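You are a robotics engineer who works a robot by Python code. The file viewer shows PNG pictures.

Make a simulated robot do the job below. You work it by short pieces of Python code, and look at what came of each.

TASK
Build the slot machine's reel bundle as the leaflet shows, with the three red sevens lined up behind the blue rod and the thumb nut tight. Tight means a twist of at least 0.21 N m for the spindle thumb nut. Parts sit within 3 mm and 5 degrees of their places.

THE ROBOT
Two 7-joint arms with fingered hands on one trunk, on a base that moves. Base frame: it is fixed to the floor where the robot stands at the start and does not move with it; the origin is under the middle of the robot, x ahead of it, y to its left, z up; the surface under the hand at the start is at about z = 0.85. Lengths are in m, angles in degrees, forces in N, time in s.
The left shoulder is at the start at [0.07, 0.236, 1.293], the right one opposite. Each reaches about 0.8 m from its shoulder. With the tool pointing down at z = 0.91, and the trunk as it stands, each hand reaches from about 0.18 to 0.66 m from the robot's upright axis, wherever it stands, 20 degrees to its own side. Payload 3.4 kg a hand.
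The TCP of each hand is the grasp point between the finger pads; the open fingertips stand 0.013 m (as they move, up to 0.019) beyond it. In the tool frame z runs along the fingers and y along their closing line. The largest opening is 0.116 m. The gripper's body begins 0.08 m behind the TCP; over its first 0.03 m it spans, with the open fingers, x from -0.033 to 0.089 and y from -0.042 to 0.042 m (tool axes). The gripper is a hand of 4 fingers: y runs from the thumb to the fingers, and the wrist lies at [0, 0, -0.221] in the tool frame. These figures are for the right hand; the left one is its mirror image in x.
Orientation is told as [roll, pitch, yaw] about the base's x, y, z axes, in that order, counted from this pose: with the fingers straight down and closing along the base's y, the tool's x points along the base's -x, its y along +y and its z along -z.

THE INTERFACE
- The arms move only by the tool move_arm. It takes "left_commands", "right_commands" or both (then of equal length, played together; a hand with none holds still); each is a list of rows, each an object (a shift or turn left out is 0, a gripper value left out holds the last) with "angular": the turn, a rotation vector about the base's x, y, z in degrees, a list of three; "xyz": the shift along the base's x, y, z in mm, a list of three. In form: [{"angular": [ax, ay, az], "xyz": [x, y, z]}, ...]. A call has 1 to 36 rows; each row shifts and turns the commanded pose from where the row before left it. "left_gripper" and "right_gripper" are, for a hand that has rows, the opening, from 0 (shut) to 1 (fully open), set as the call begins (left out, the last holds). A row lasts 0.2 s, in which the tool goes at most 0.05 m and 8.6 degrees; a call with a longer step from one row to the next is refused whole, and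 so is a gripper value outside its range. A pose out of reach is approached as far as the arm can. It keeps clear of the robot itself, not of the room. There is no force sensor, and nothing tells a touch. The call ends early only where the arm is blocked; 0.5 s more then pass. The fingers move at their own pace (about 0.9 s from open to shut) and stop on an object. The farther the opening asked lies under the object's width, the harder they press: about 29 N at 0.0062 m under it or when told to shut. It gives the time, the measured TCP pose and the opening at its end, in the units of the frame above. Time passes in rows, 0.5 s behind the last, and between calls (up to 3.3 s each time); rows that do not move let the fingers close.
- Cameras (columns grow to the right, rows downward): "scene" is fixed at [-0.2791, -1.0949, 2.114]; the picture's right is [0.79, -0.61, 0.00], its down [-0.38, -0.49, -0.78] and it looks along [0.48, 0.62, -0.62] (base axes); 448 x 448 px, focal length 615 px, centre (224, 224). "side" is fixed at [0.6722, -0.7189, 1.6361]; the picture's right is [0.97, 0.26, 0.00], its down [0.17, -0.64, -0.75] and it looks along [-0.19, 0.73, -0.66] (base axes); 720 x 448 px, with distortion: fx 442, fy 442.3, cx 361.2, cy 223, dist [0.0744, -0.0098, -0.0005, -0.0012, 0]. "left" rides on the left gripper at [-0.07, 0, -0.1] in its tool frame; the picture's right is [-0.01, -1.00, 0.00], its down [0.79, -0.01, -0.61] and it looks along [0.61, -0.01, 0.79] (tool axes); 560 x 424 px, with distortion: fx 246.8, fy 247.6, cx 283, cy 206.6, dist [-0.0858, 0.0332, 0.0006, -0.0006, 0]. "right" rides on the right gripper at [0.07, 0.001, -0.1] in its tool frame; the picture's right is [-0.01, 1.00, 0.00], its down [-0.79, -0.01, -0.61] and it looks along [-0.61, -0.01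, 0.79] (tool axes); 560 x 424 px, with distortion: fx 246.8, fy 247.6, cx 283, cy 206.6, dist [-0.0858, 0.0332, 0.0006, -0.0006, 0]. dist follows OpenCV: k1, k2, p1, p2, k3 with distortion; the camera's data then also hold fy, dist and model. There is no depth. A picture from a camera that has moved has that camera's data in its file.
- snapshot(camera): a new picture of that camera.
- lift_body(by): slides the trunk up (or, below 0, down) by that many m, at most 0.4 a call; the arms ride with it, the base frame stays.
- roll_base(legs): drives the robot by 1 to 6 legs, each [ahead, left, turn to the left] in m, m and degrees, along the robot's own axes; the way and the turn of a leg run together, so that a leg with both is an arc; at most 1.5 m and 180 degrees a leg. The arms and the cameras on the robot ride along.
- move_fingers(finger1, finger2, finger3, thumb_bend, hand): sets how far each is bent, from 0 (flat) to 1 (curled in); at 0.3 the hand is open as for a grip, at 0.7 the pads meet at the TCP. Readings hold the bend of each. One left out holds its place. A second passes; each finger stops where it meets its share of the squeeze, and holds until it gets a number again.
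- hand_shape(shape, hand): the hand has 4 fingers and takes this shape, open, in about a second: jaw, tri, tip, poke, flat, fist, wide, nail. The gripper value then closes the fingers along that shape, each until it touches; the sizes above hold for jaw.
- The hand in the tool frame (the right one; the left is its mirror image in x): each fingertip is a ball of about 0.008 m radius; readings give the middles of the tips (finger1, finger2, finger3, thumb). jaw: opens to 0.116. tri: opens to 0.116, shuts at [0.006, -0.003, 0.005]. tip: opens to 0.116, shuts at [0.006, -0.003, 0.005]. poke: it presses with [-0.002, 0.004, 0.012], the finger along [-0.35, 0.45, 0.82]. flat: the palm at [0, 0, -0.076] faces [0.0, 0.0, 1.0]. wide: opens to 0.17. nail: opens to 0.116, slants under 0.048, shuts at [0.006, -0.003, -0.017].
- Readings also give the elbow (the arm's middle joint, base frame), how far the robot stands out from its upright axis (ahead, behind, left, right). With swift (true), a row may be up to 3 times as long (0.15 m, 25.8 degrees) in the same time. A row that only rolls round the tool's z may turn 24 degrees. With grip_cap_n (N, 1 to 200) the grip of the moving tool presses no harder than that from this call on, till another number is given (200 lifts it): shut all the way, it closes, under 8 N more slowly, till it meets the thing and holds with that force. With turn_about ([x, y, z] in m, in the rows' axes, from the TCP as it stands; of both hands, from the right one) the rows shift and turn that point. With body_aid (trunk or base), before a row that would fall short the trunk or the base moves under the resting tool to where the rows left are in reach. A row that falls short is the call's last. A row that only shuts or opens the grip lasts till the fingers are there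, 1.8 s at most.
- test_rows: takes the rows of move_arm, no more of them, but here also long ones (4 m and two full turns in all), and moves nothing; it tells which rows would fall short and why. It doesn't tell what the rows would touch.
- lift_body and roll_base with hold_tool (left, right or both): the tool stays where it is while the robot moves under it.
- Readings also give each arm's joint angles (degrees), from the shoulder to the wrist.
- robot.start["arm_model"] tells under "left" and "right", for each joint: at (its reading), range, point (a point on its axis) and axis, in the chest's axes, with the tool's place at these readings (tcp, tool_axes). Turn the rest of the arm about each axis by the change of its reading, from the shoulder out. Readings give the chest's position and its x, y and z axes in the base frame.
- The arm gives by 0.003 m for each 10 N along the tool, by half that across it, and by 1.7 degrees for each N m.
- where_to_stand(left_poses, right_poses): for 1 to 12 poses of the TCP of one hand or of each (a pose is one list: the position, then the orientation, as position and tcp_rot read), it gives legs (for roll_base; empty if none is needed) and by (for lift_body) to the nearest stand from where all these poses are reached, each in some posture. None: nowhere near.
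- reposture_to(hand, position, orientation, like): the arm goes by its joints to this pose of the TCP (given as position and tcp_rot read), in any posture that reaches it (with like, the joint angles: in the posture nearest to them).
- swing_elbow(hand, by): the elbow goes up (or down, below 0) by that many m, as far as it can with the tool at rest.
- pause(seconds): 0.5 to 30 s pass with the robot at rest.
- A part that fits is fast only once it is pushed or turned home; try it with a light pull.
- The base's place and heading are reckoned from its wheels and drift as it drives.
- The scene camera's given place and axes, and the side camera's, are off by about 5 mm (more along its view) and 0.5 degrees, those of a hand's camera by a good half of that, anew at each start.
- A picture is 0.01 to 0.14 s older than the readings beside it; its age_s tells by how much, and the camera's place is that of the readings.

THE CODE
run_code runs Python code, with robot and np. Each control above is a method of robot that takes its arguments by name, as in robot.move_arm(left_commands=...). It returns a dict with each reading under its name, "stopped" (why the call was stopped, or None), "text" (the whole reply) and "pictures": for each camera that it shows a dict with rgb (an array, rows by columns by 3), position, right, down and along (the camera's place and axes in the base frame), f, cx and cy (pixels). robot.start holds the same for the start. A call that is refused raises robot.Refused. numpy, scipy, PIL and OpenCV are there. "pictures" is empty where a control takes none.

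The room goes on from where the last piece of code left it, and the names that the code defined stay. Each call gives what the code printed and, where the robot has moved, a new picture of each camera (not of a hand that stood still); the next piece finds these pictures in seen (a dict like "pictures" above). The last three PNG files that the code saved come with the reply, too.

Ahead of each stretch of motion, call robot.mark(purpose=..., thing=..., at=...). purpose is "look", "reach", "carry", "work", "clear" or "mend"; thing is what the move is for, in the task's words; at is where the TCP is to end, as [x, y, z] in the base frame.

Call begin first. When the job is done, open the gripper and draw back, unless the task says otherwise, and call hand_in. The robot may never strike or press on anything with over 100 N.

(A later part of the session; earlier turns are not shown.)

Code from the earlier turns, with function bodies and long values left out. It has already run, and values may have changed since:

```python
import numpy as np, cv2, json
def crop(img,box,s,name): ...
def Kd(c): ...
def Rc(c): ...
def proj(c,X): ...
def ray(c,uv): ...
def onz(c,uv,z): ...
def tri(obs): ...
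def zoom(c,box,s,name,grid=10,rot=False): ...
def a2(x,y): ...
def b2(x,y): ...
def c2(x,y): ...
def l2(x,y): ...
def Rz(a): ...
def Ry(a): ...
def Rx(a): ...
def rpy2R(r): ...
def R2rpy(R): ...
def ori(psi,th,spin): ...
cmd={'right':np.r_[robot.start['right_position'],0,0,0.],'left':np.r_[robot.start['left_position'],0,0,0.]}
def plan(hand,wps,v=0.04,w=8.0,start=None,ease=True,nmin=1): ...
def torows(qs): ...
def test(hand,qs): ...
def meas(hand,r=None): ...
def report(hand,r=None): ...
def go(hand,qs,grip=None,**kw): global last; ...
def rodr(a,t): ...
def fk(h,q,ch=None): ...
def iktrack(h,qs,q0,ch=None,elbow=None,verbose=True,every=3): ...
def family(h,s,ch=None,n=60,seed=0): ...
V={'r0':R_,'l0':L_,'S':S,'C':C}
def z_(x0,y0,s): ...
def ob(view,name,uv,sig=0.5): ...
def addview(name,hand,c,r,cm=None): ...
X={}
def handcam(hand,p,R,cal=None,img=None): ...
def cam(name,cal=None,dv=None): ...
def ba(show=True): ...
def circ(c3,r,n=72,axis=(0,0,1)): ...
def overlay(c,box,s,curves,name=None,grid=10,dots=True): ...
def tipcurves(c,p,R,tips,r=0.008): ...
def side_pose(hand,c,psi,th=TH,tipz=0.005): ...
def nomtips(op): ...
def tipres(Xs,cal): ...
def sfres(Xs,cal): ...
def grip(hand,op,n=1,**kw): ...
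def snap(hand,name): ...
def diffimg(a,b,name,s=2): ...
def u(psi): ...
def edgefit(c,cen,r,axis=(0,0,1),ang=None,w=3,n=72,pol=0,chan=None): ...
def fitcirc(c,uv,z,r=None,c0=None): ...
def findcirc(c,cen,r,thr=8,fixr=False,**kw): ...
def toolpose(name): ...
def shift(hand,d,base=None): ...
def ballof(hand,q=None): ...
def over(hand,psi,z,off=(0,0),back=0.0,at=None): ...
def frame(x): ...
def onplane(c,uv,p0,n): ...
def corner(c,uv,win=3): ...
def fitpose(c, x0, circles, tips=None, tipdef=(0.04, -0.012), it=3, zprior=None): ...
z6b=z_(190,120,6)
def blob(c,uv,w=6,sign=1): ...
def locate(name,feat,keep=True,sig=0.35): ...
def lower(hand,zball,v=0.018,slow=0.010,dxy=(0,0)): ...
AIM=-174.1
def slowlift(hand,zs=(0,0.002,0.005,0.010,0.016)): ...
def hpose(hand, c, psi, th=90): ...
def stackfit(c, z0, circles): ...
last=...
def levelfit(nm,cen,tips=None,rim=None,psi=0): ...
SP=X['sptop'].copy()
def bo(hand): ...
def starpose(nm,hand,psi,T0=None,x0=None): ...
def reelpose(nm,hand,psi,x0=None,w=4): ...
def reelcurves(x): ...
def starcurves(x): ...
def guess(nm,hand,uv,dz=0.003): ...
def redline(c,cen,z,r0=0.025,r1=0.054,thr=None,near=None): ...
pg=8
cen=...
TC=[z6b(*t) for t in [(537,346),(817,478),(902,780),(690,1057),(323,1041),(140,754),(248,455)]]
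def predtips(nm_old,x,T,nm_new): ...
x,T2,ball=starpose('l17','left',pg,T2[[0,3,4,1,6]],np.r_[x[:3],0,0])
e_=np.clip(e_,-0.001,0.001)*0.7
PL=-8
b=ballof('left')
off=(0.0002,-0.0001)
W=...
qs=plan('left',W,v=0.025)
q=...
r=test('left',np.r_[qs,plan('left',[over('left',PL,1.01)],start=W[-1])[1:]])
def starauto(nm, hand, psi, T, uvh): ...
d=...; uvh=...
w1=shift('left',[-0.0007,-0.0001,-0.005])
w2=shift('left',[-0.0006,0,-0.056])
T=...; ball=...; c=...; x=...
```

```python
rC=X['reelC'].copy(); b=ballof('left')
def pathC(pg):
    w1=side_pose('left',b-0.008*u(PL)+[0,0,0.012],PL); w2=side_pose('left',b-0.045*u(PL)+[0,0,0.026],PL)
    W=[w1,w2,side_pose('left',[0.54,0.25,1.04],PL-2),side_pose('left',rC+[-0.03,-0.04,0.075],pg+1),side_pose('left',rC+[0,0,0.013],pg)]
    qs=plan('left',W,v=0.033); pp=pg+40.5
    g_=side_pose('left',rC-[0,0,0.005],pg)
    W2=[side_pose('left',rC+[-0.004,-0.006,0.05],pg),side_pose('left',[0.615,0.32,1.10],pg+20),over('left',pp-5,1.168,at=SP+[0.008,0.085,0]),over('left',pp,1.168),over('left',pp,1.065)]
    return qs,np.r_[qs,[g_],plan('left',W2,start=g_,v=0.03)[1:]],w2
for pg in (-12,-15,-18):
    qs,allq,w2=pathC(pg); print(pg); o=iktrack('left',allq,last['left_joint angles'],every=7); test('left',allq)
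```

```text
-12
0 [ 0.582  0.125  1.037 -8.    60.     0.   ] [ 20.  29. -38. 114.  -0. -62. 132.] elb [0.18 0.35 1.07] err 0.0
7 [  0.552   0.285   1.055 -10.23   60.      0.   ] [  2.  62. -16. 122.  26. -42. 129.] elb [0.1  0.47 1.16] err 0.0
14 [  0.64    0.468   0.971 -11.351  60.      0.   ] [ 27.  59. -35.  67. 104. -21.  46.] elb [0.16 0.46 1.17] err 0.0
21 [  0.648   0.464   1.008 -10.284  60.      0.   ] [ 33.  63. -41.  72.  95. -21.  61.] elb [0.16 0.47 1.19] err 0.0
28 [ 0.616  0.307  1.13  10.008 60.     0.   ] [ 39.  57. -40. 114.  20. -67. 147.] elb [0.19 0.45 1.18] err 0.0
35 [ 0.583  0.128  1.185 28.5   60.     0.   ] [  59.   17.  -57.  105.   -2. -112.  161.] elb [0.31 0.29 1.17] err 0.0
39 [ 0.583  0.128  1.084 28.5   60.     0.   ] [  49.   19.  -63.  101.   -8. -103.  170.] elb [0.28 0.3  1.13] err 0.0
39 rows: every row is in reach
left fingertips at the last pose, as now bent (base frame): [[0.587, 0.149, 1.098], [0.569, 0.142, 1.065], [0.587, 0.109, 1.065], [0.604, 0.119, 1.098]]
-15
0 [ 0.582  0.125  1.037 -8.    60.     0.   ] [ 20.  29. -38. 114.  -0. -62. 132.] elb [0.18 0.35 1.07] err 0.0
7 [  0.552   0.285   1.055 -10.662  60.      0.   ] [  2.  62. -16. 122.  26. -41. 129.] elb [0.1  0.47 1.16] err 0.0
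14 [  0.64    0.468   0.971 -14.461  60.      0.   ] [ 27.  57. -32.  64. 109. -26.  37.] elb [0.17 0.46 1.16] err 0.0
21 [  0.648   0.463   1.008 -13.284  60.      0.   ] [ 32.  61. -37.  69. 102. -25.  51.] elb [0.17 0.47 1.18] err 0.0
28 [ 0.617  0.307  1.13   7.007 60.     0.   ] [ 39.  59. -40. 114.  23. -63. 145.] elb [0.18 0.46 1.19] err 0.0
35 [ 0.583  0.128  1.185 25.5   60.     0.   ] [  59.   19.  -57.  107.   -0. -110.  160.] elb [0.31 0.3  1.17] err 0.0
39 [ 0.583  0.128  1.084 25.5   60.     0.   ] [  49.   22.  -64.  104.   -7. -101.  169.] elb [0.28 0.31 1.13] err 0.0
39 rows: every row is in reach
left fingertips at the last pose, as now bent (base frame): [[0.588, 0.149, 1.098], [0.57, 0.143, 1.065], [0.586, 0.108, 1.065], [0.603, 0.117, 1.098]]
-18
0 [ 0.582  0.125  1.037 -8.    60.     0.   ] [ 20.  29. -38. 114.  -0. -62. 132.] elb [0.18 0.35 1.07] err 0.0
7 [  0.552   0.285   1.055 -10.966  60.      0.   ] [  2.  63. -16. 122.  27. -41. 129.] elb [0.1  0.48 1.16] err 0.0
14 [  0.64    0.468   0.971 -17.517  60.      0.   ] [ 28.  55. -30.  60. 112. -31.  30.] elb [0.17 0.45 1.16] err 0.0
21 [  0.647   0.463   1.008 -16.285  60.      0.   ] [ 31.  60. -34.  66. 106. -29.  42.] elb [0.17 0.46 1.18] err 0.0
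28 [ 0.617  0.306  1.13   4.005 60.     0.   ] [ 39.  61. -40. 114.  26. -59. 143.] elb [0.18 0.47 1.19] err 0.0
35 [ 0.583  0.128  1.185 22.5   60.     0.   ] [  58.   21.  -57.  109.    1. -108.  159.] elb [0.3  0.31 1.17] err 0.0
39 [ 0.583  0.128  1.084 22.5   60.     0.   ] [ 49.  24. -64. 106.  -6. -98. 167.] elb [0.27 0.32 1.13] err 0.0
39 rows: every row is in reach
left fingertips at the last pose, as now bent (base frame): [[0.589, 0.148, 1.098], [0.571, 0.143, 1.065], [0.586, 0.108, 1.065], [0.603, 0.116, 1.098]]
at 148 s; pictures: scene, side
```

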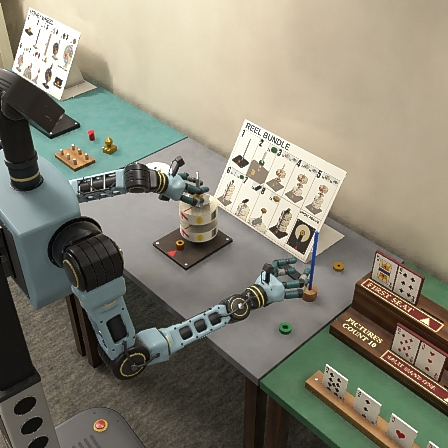

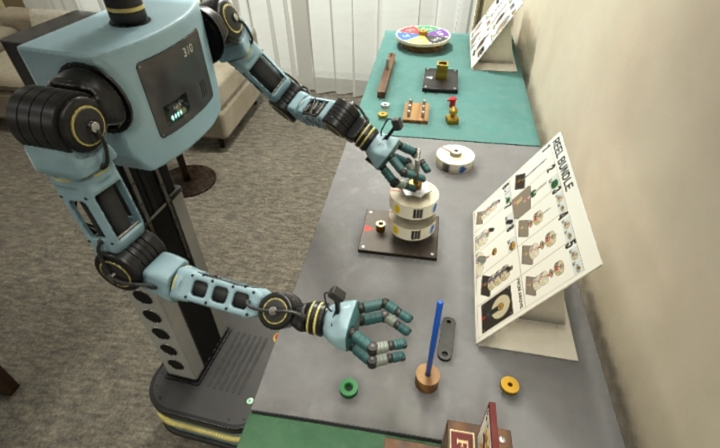

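```python
pg=-15; qs,allq,w2=pathC(pg)
robot.mark(purpose='clear',thing='star wheel',at=[float(x) for x in w2[:3]])
grip('left',0.054)
k=int(np.argmin(np.linalg.norm(qs[:,:3]-w2[:3],axis=1)))
go('left',qs[:k+1])
c=snap('left','l22'); c=locate('l22',{'socket':blob(c,proj(c,X['socket'])[0],7,-1),'nut':blob(c,proj(c,X['nut'])[0],3,-1)},keep=False)
print('reel 2 line',redline(c,SP,0.9908,r0=0.045,r1=0.055,near=AIM), stackfit(c,1.0205,[(0.0151,0,PL+np.r_[0:360:5])]))
robot.mark(purpose='reach',thing='reel',at=[float(x) for x in side_pose('left',rC-[0,0,0.005],pg)[:3]])
go('left',qs[k:])
c=snap('left','l23'); x,ball,rl=reelpose('l23','left',pg,np.r_[rC,0,0])
overlay(c,(140,90,420,350),4,reelcurves(x),'a.png'); zoom(V['l22'],(140,20,420,350),3,'b.png');
```

```text
stopped None t 150.3 | pos [0.5827 0.124  1.0375] err mm [ 0.3 -1.3  0.9] rot err [ 0.16  0.08 -0.04]
 open 0.0536 bend [0.52, 0.51, 0.52, 0.52] tips [[-0.0191, 0.0353, 0.0055], [0.0194, 0.0341, 0.0054], [0.0186, -0.0351, 0.0041], [-0.0192, -0.0346, 0.0046]]
 joints [20.3, 29.1, -37.8, 114.5, -0.6, -62.3, 131.9] elbow [0.1774, 0.3544, 1.0698] chest [0.0026, 0.0003, 1.2931]
stopped None t 151.2 | pos [0.5452 0.1307 1.0618] err mm [1.7 1.1 0.8] rot err [ 0.16  0.08 -0.04]
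 open 0.0535 bend [0.52, 0.51, 0.52, 0.52] tips [[-0.0191, 0.0353, 0.0055], [0.0194, 0.0341, 0.0054], [0.0186, -0.0351, 0.0041], [-0.0192, -0.0346, 0.0046]]
 joints [16.8, 33.0, -36.5, 125.2, -0.2, -68.3, 133.1] elbow [0.1652, 0.3726, 1.0712] chest [0.0025, 0.0004, 1.2931]
located l22 [-0.4   0.12  0.11] [-0.01  0.01 -0.07] res [-0.1  0.   0.2  0.1]
reel 2 line (-174.16, 92) [(np.float64(1.0205), np.float64(0.0153), np.float64(1.75))]
stopped None t 155.3 | pos [0.6569 0.4874 0.9318] err mm [-0.1 -1.3  1.1] rot err [-0.07 -0.08  0.31]
 open 0.0537 bend [0.52, 0.51, 0.52, 0.51] tips [[-0.0191, 0.0353, 0.0055], [0.0194, 0.0341, 0.0054], [0.0186, -0.0351, 0.0041], [-0.0192, -0.0346, 0.0046]]
 joints [33.5, 43.9, -22.8, 42.3, 108.9, -35.1, 18.1] elbow [0.2055, 0.4192, 1.134] chest [0.0036, 0.001, 1.2933]
l23 off mm (fwd,left,up) [ -0.76  -0.56 -13.88] tilt (roll,pitch) [ 0.12 -0.07] radii [0.0062 0.0584] 0.2 line (145.71, 422) at [0.6515 0.4887 0.8985]
at 155 s; pictures: scene, right, left, side, a.png, b.png
```

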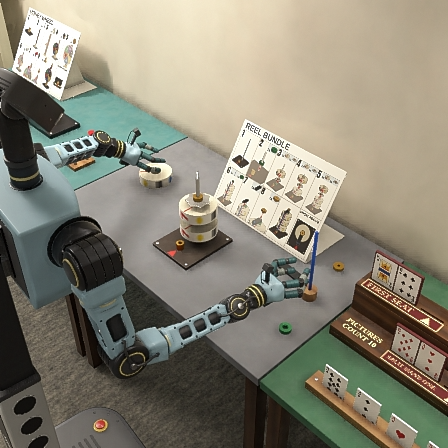

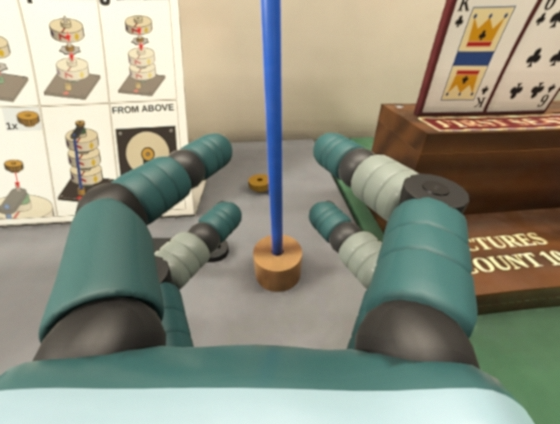

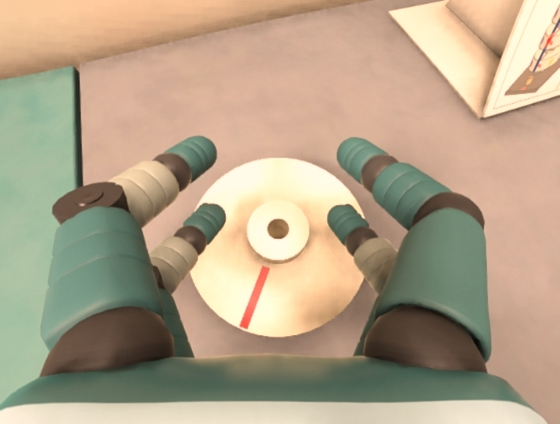

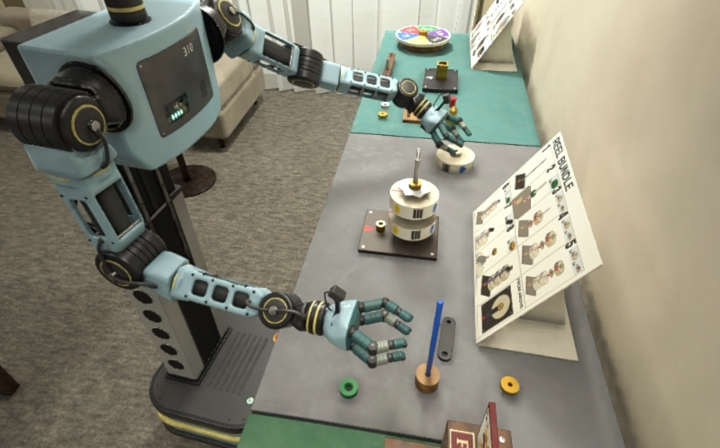

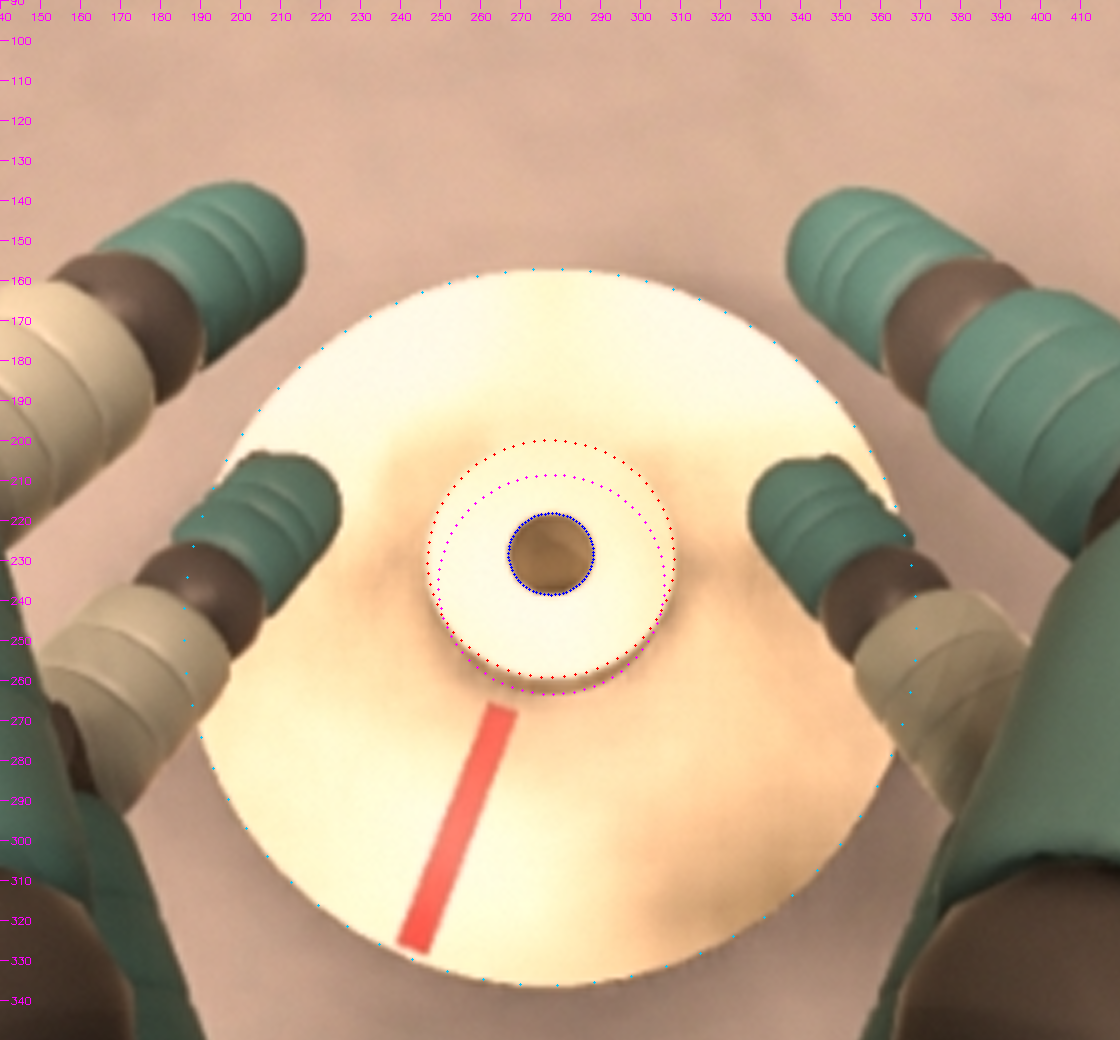

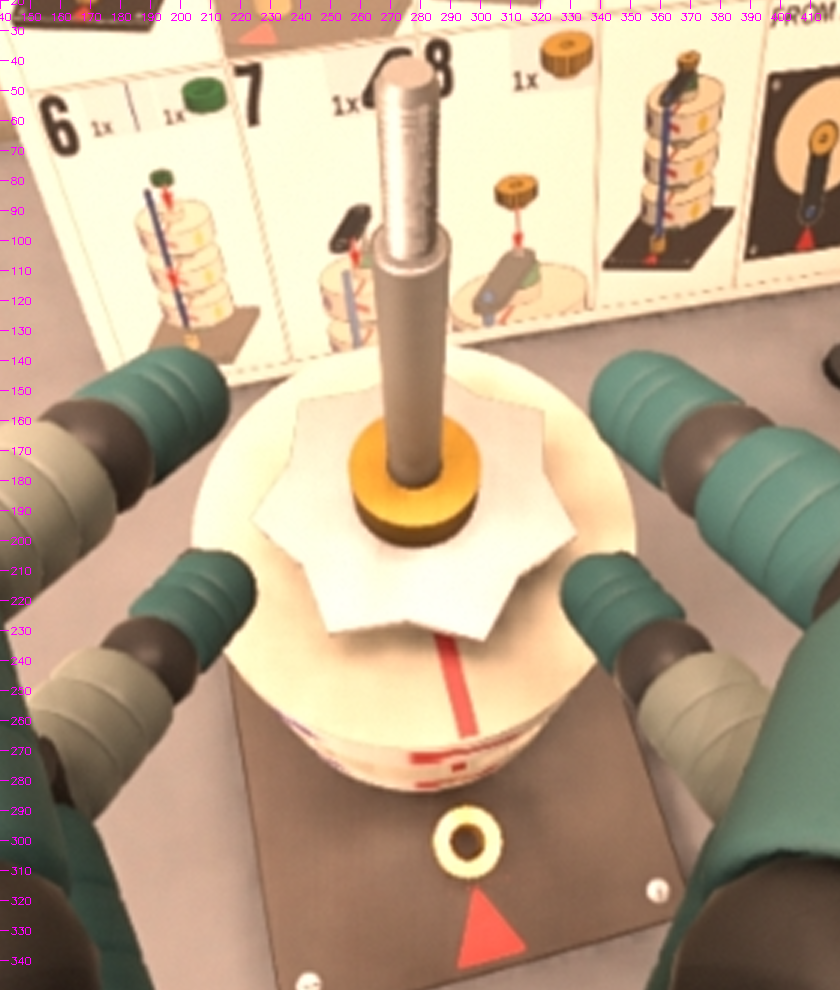

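```python
d=x[:3]-[0,0,0.0046]-0.0005*u(pg)-ball; print(d)
go('left',plan('left',[shift('left',d)],v=0.007))
c=snap('left','l24'); x,ball,rl=reelpose('l24','left',pg)
e_=x[:3]-[0,0,0.0046]-0.0005*u(pg)-ball; e_=np.clip(e_,-0.0015,0.0015)*0.7; print(e_)
q=shift('left',e_)
go('left',np.array([cmd['left'],q,q,q,q,q]),grip=0.026/0.116)
slowlift('left')
c=snap('left','l25'); x,ball,rl=reelpose('l25','left',pg)
overlay(c,(180,120,380,350),4,reelcurves(x),'a.png');
```

```text
[-0.0014 -0.0002 -0.0185]
stopped None t 156.5 | pos [0.656  0.4874 0.9148] err mm [ 0.4 -1.1  2.6] rot err [-0.07 -0.08  0.21]
 open 0.0537 bend [0.52, 0.51, 0.52, 0.51] tips [[-0.0191, 0.0353, 0.0055], [0.0194, 0.0341, 0.0054], [0.0186, -0.0351, 0.0041], [-0.0192, -0.0346, 0.0046]]
 joints [34.7, 40.8, -20.6, 36.4, 110.2, -36.2, 11.7] elbow [0.2116, 0.4093, 1.1337] chest [0.0037, 0.0008, 1.2933]
l24 off mm (fwd,left,up) [0.89 0.8  4.81] tilt (roll,pitch) [ 0.15 -0.14] radii [0.0063 0.0584] 0.15 line (145.66, 562) at [0.6525 0.4901 0.8989]
[0.0004 0.0005 0.0001]
stopped None t 158.7 | pos [0.6551 0.4887 0.913 ] err mm [-0.9 -0.3  0.6] rot err [-0.05  0.01  0.31]
 open 0.026 bend [0.62, 0.59, 0.59, 0.61] tips [[-0.0187, 0.0201, 0.0042], [0.0183, 0.0228, 0.0064], [0.0193, -0.0236, 0.0059], [-0.018, -0.0212, 0.0049]]
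 joints [35.4, 40.5, -20.7, 35.3, 110.1, -36.6, 11.3] elbow [0.2167, 0.4062, 1.136] chest [0.0013, 0.0006, 1.2948]
stopped None t 160.2 | pos [0.6557 0.4877 0.927 ] err mm [-0.3 -1.3 -1.4] rot err [-0.05  0.22 -0.07]
 open 0.0272 bend [0.62, 0.6, 0.6, 0.61] tips [[-0.0187, 0.0201, 0.0042], [0.0194, 0.0225, 0.0045], [0.0187, -0.0233, 0.0053], [-0.018, -0.0212, 0.0049]]
 joints [33.5, 43.3, -21.8, 41.2, 108.7, -36.0, 16.8] elbow [0.2058, 0.4168, 1.1383] chest [0.0037, 0.0012, 1.294]
l25 off mm (fwd,left,up) [ 1.65 -0.17  4.59] tilt (roll,pitch) [-0.21  0.41] radii [0.0063 0.0584] 0.14 line (146.29, 554) at [0.6528 0.4889 0.9131]
at 160 s; pictures: scene, left, side, a.png
```

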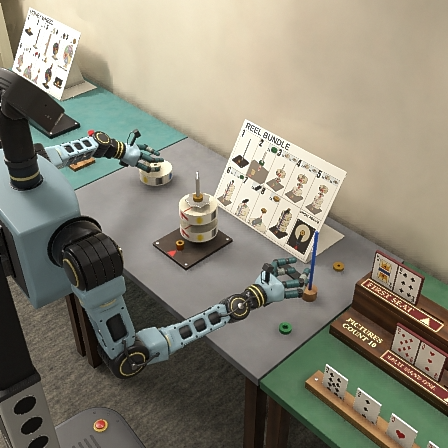

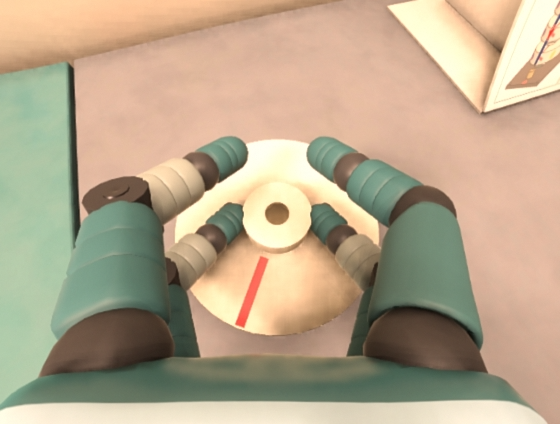

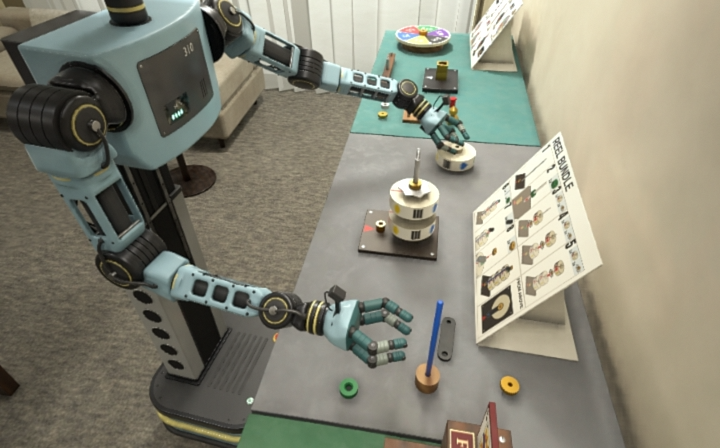

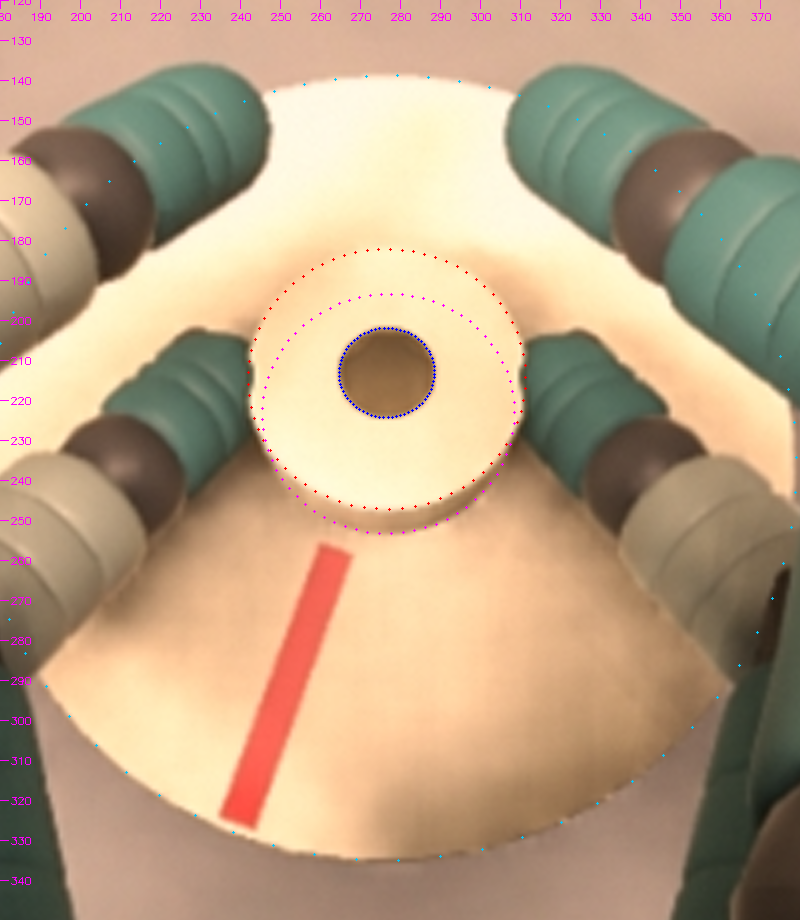

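```python
pp=pg+((AIM-rl[0]+180)%360-180); print(pp); off=(0.0014,-0.0002); b=ballof('left')
W=[side_pose('left',b+[-0.004,-0.006,0.04],pg),side_pose('left',[0.615,0.32,1.105],pg+20),over('left',pp-5,1.168,off,at=SP+[0.008,0.085,0]),over('left',pp,1.168,off,at=SP+[0.001,0.014,0]),over('left',pp,1.162,off)]
qs=plan('left',W,v=0.025,w=6)
for q in qs: 
    bb=ballof('left',q); print(np.round([np.linalg.norm(bb[:2]-SP[:2]),bb[2]],3),end=' ')
r=test('left',np.r_[qs,plan('left',[over('left',pp,1.065)],start=W[-1])[1:]])
if 'short' not in r['text']:
    robot.mark(purpose='carry',thing='reel',at=[float(x) for x in over('left',pp,1.066)[:3]])
    go('left',qs)
    c=snap('left','l26')
    c=locate('l26',{'nut':blob(c,proj(c,X['nut'])[0],3,-1),'s2':blob(c,proj(c,X['s2'])[0],5)},keep=False,sig=0.5)
    x,ball,rl=reelpose('l26','left',pp,guess('l26','left',(276.7,213),0.004)); p_,R_s=frame(x); print('bottom to spindle',SP-(p_-0.048*R_s[:,2]),'ball vs cmd',ball-ballof('left'))
    overlay(c,(180,120,380,350),4,reelcurves(x)+[circ(SP,0.004)],'a.png')
```

```text
24.610000000000014
[0.372 0.909] [0.37  0.922] [0.366 0.946] [0.358 0.968] [0.344 0.989] [0.328 1.008] [0.31  1.025] [0.291 1.04 ] [0.271 1.055] [0.251 1.069] [0.231 1.083] [0.21  1.096] [0.19  1.111] [0.17  1.125] [0.151 1.14 ] [0.13  1.154] [0.108 1.164] [0.084 1.168] [0.06  1.168] [0.035 1.168] [0.01  1.168] [0.001 1.162] 25 rows: every row is in reach
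left fingertips at the last pose, as now bent (base frame): [[0.586, 0.151, 1.098], [0.568, 0.146, 1.064], [0.588, 0.105, 1.064], [0.604, 0.114, 1.097]]
stopped None t 165.9 | pos [0.5817 0.1275 1.18  ] err mm [ 0.3 -0.2 -1. ] rot err [ 0.36  0.05 -0.2 ]
 open 0.0269 bend [0.62, 0.6, 0.6, 0.61] tips [[-0.0183, 0.0208, 0.0041], [0.0192, 0.0217, 0.0052], [0.0189, -0.0222, 0.0054], [-0.018, -0.0212, 0.0049]]
 joints [51.8, 15.6, -50.8, 108.7, -8.4, -109.4, 152.5] elbow [0.2911, 0.2878, 1.1405] chest [0.0029, -0.0014, 1.2924]
located l26 [ 0.14 -0.61  0.01] [-0.07 -0.02  0.  ] res [0.1 0.  0.3 0.1]
l26 off mm (fwd,left,up) [ 1.83 -0.26  3.93] tilt (roll,pitch) [0.47 0.87] radii [0.0062 0.0584] 0.15 line (-173.01, 565) at [0.579  0.1254 1.1646]
bottom to spindle [-0.0001  0.0004 -0.0062] ball vs cmd [ 0.0005 -0.0006 -0.0013]
at 166 s; pictures: scene, right, left, side, a.png
```

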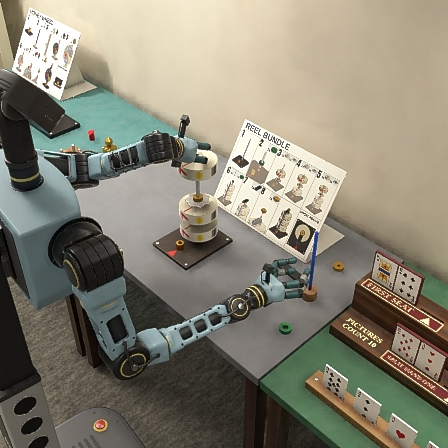

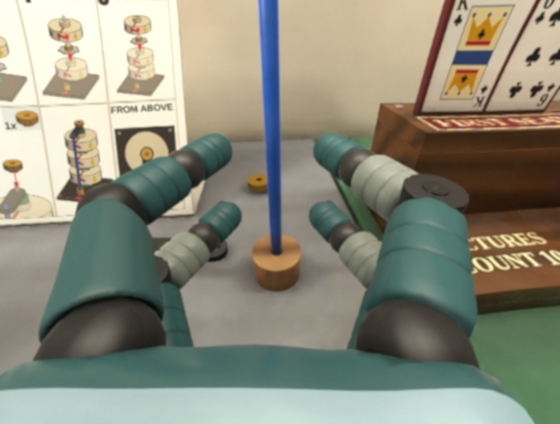

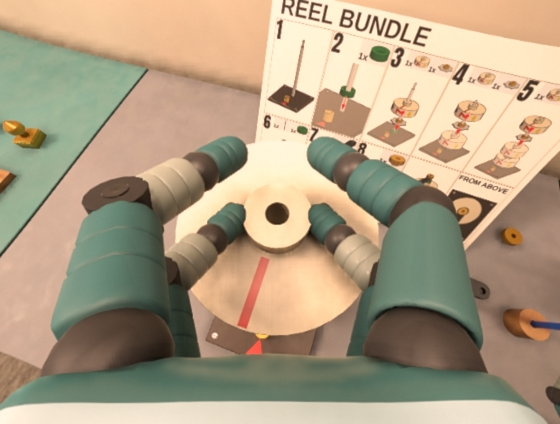

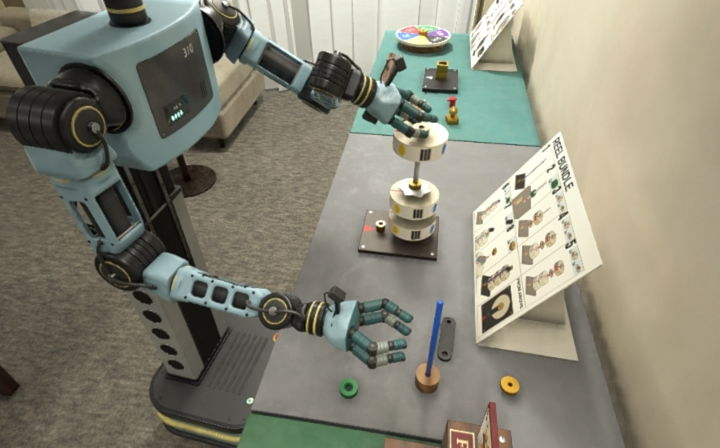

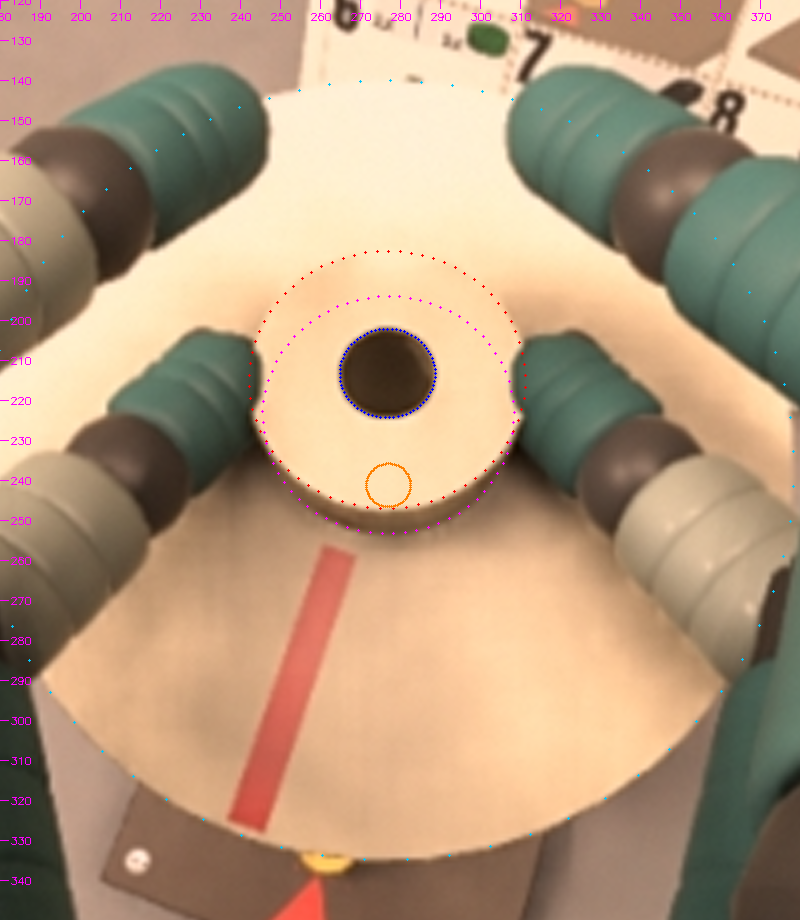

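```python
b=ballof('left'); pp=pp+(AIM-rl[0])
w=side_pose('left',np.r_[b[0]-0.0004,b[1]+0.0004,1.100],pp)
go('left',plan('left',[w],v=0.007))
c=snap('left','l27'); x,ball,rl=reelpose('l27','left',pp,guess('l27','left',(276.7,213),0.004))
if (x[2]-ball[2])<0.006 and abs(x[3])<3 and abs(x[4])<3:
    b=ballof('left'); pp=pp+(AIM-rl[0]); e_=np.clip(SP-x[:3],-0.001,0.001)*0.6
    w1=side_pose('left',np.r_[b[0]+e_[0],b[1]+e_[1],1.073],pp); w2=side_pose('left',np.r_[b[0]+e_[0],b[1]+e_[1],1.0670],pp)
    go('left',np.r_[plan('left',[w1],v=0.008,ease=False),plan('left',[w2],v=0.003,start=w1,ease=False)[1:]])
    c=snap('left','l28'); x,ball,rl=reelpose('l28','left',pp,guess('l28','left',(276.7,213),0.004))
overlay(c,(180,120,380,350),4,reelcurves(x)+[circ(SP,0.004)],'a.png');
```

```text
stopped None t 168.6 | pos [0.5812 0.1276 1.1178] err mm [ 0.2 -0.4 -1.2] rot err [0.09 0.04 0.05]
 open 0.0269 bend [0.62, 0.6, 0.6, 0.61] tips [[-0.0183, 0.0208, 0.0041], [0.0192, 0.0217, 0.0052], [0.0189, -0.0222, 0.0054], [-0.018, -0.0212, 0.0049]]
 joints [35.6, 10.7, -44.2, 108.0, -22.5, -99.1, 147.2] elbow [0.2454, 0.2668, 1.0825] chest [0.0032, -0.0006, 1.2933]
l27 off mm (fwd,left,up) [ 1.7  -0.02  3.75] tilt (roll,pitch) [0.15 1.08] radii [0.0061 0.0584] 0.43 line (-174.25, 581) at [0.5784 0.1261 1.1026]
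stopped None t 170.4 | pos [0.5801 0.1269 1.0866] err mm [-0.7 -1.   0.6] rot err [ 0.04 -0.09 -0.07]
 open 0.0269 bend [0.62, 0.6, 0.6, 0.61] tips [[-0.0183, 0.0208, 0.0041], [0.0192, 0.0217, 0.0052], [0.0189, -0.0222, 0.0054], [-0.018, -0.0212, 0.0049]]
 joints [32.0, 11.5, -45.3, 106.4, -24.5, -95.2, 150.2] elbow [0.2319, 0.2722, 1.0752] chest [0.0029, -0.0006, 1.2933]
l28 off mm (fwd,left,up) [2.32 0.   5.34] tilt (roll,pitch) [-0.41  1.23] radii [0.007  0.0583] 1.04 line (-173.8, 580) at [0.5786 0.1261 1.072 ]
at 170 s; pictures: scene, left, side, a.png
```

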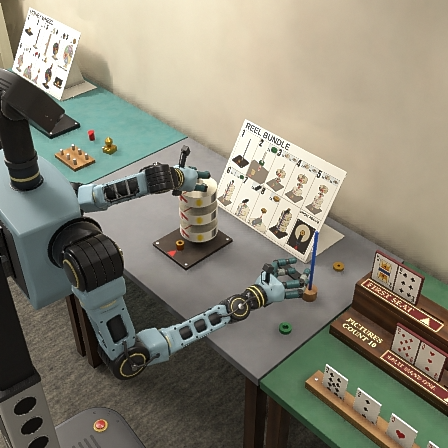

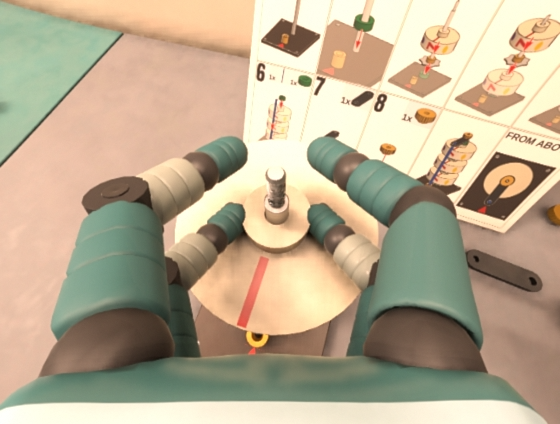

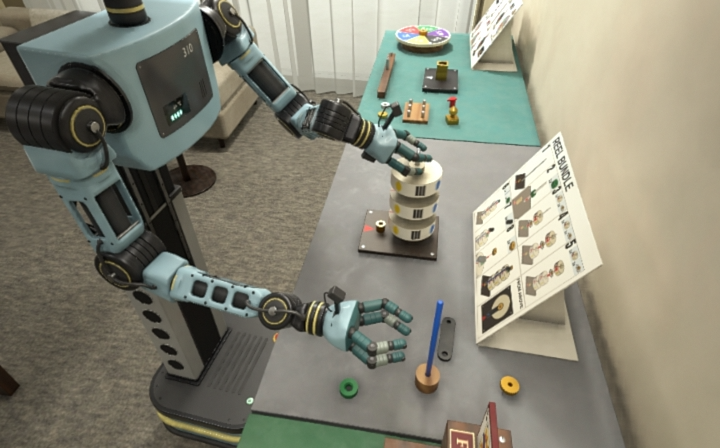

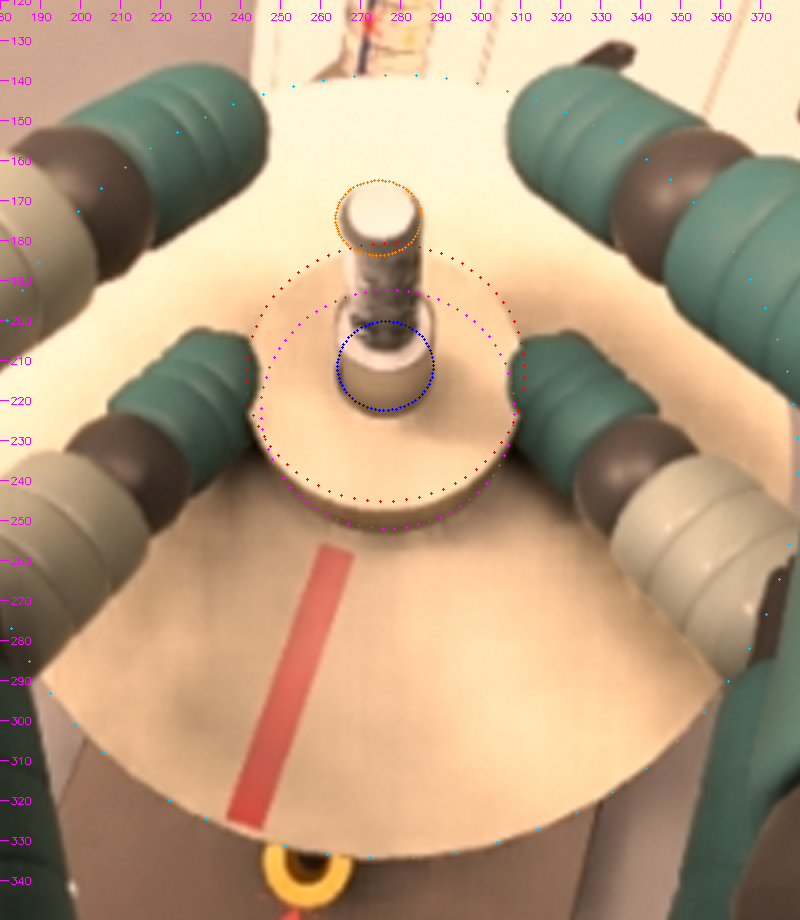

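```python
b=ballof('left')
w1=side_pose('left',b-0.008*u(pp)+[0,0,0.012],pp); w2=side_pose('left',b-0.045*u(pp)+[0,0,0.026],pp)
W=[w1,w2,hpose('left',[0.47,0.19,1.125],-8,68),hpose('left',[0.39,0.31,1.08],-62,90)]
qs=plan('left',W,v=0.03); o=iktrack('left',qs,last['left_joint angles'],every=3); r=test('left',qs)
if 'short' not in r['text']:
    robot.mark(purpose='clear',thing='reel',at=[float(x) for x in W[-1][:3]])
    grip('left',0.056)
    go('left',qs[:4]); go('left',qs[3:],grip=0.9)
    c=snap('left','l29')
    c=locate('l29',{'socket':blob(c,proj(c,X['socket'])[0],3,-1),'s2':blob(c,proj(c,X['s2'])[0],5),'s1':blob(c,proj(c,X['s1'])[0],4)},keep=False,sig=0.5)
    overlay(c,(130,0,390,300),4,[circ(np.r_[SP[:2],z],0.0584) for z in (0.888,0.924,0.954,0.990,1.020,1.056)]+[np.array([np.r_[SP[:2],z]+0.0584*u(AIM) for z in np.arange(0.88,1.06,0.004)])],'a.png')
```

```text
0 [ 0.581  0.128  1.086 23.67  60.     0.   ] [ 32.  11. -45. 105. -24. -95. 150.] elb [0.23 0.27 1.07] err 0.0
3 [ 0.523  0.115  1.116 21.588 60.477  0.   ] [  30.   12.  -48.  119.  -27. -105.  147.] elb [0.22 0.27 1.07] err 0.0
6 [ 0.477  0.173  1.126 -0.721 65.946  0.   ] [ 11.  44. -33. 144.  -7. -79. 143.] elb [0.13 0.41 1.09] err 0.0112
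9 [  0.439   0.226   1.123 -22.905  72.97    0.   ] [-61.  68.  34. 144.   3. -23. 152.] elb [0.01 0.5  1.23] err 0.0394
12 [  0.406   0.276   1.106 -44.503  81.634   0.   ] [-64.  57.  40. 128. -24.  30. 170.] elb [-0.04  0.48  1.22] err 0.0
15 [  0.388   0.314   1.08  -62.     90.      0.   ] [-47.  63.  24. 102. -15.  64. 158.] elb [0.   0.48 1.2 ] err 0.0
15 rows: left hand would fall short: row 6, 7, 8, 9, 10, 11, 12, 13, 14, 15 (row 6: joint 4 at its end (1 is at the shoulder); short by 0.008 m and 2.0 degrees; another posture of the arm reaches the last pose; with body_aid the robot looks for a place from which the rows are in reach)
left fingertips at the last pose, as now bent (base frame): [[0.408, 0.32, 1.098], [0.41, 0.32, 1.06], [0.371, 0.299, 1.06], [0.372, 0.3, 1.098]]
at 170 s; pictures: scene, side
```

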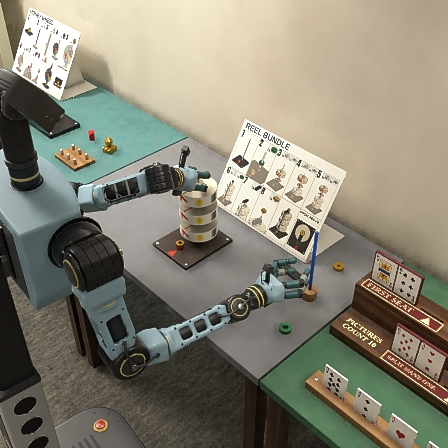

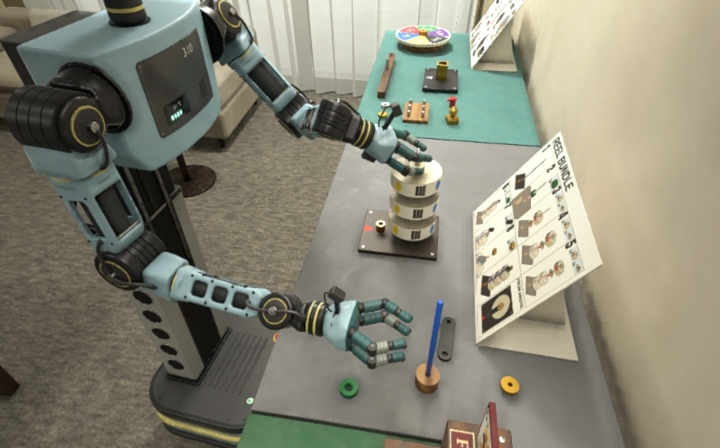

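```python
W=[w1,w2,hpose('left',[0.535,0.23,1.12],-10,62),hpose('left',[0.49,0.315,1.095],-45,72),hpose('left',[0.44,0.335,1.08],-68,85)]
qs=plan('left',W,v=0.03); o=iktrack('left',qs,last['left_joint angles'],every=3); r=test('left',qs)
if 'short' not in r['text']:
    robot.mark(purpose='clear',thing='reel',at=[float(x) for x in W[-1][:3]])
    grip('left',0.056)
    go('left',qs[:4]); go('left',qs[3:],grip=0.9)
    c=snap('left','l29')
    overlay(c,(130,0,390,300),4,[circ(np.r_[SP[:2],z],0.0584) for z in (0.888,0.924,0.954,0.990,1.020,1.056)]+[np.array([np.r_[SP[:2],z]+0.0584*u(AIM) for z in np.arange(0.88,1.06,0.004)]),np.array([X[k] for k in ['s1','s2','socket','sptop']])],'a.png')
```

```text
0 [ 0.581  0.128  1.086 23.67  60.     0.   ] [ 32.  11. -45. 105. -24. -95. 150.] elb [0.23 0.27 1.07] err 0.0
3 [ 0.536  0.129  1.117 18.753 60.214  0.   ] [  29.   15.  -45.  120.  -22. -101.  145.] elb [0.22 0.29 1.07] err 0.0
6 [ 0.532  0.215  1.122 -5.101 61.58   0.   ] [ 12.  46. -20. 135.  15. -69. 131.] elb [0.14 0.43 1.11] err 0.0
9 [  0.512   0.284   1.112 -28.583  66.052   0.   ] [-42.  78.  27. 126.  70. -17.  94.] elb [0.06 0.51 1.25] err 0.0
12 [  0.476   0.326   1.092 -50.946  74.637   0.   ] [-32.  67.  22. 104. 143. -46.   5.] elb [0.04 0.49 1.2 ] err 0.0
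15 [  0.438   0.34    1.08  -68.     85.      0.   ] [-15.  63.   7.  85. 152. -75. -10.] elb [0.07 0.48 1.17] err 0.0
15 rows: every row is in reach
left fingertips at the last pose, as now bent (base frame): [[0.46, 0.342, 1.098], [0.46, 0.344, 1.06], [0.419, 0.328, 1.06], [0.421, 0.325, 1.098]]
stopped None t 172.5 | pos [0.58   0.1268 1.0864] err mm [-0.8 -1.1  0.4] rot err [0.05 0.13 0.  ]
 open 0.0554 bend [0.51, 0.51, 0.51, 0.51] tips [[-0.0184, 0.035, 0.0045], [0.0193, 0.0354, 0.0045], [0.019, -0.0359, 0.0046], [-0.0193, -0.0358, 0.0039]]
 joints [32.0, 11.5, -45.3, 106.4, -24.5, -95.3, 150.2] elbow [0.2319, 0.2722, 1.0752] chest [0.0029, -0.0006, 1.2933]
stopped None t 173.7 | pos [0.5361 0.1276 1.114 ] err mm [ 0.3 -1.2 -2.9] rot err [ 0.12 -0.05  0.22]
 open 0.0559 bend [0.51, 0.51, 0.51, 0.51] tips [[-0.0184, 0.035, 0.0045], [0.0191, 0.0354, 0.0046], [0.0186, -0.0359, 0.004], [-0.0193, -0.0358, 0.0039]]
 joints [24.5, 10.6, -41.2, 120.6, -27.5, -98.3, 139.6] elbow [0.2039, 0.268, 1.054] chest [0.0029, -0.0001, 1.293]
stopped None t 177.5 | pos [0.4376 0.3394 1.0792] err mm [-0.5 -0.2 -1.2] rot err [-0.09  0.22  0.21]
 open 0.1036 bend [0.34, 0.34, 0.34, 0.34] tips [[-0.0194, 0.0603, 0.0042], [0.0193, 0.0593, 0.0047], [0.0191, -0.06, 0.0046], [-0.0184, -0.0601, 0.005]]
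 joints [-10.4, 47.6, 18.2, 86.6, 133.1, -82.6, 1.7] elbow [0.0647, 0.4448, 1.1151] chest [0.0024, 0.0026, 1.2922]
at 178 s; pictures: scene, right, left, side, a.png
```

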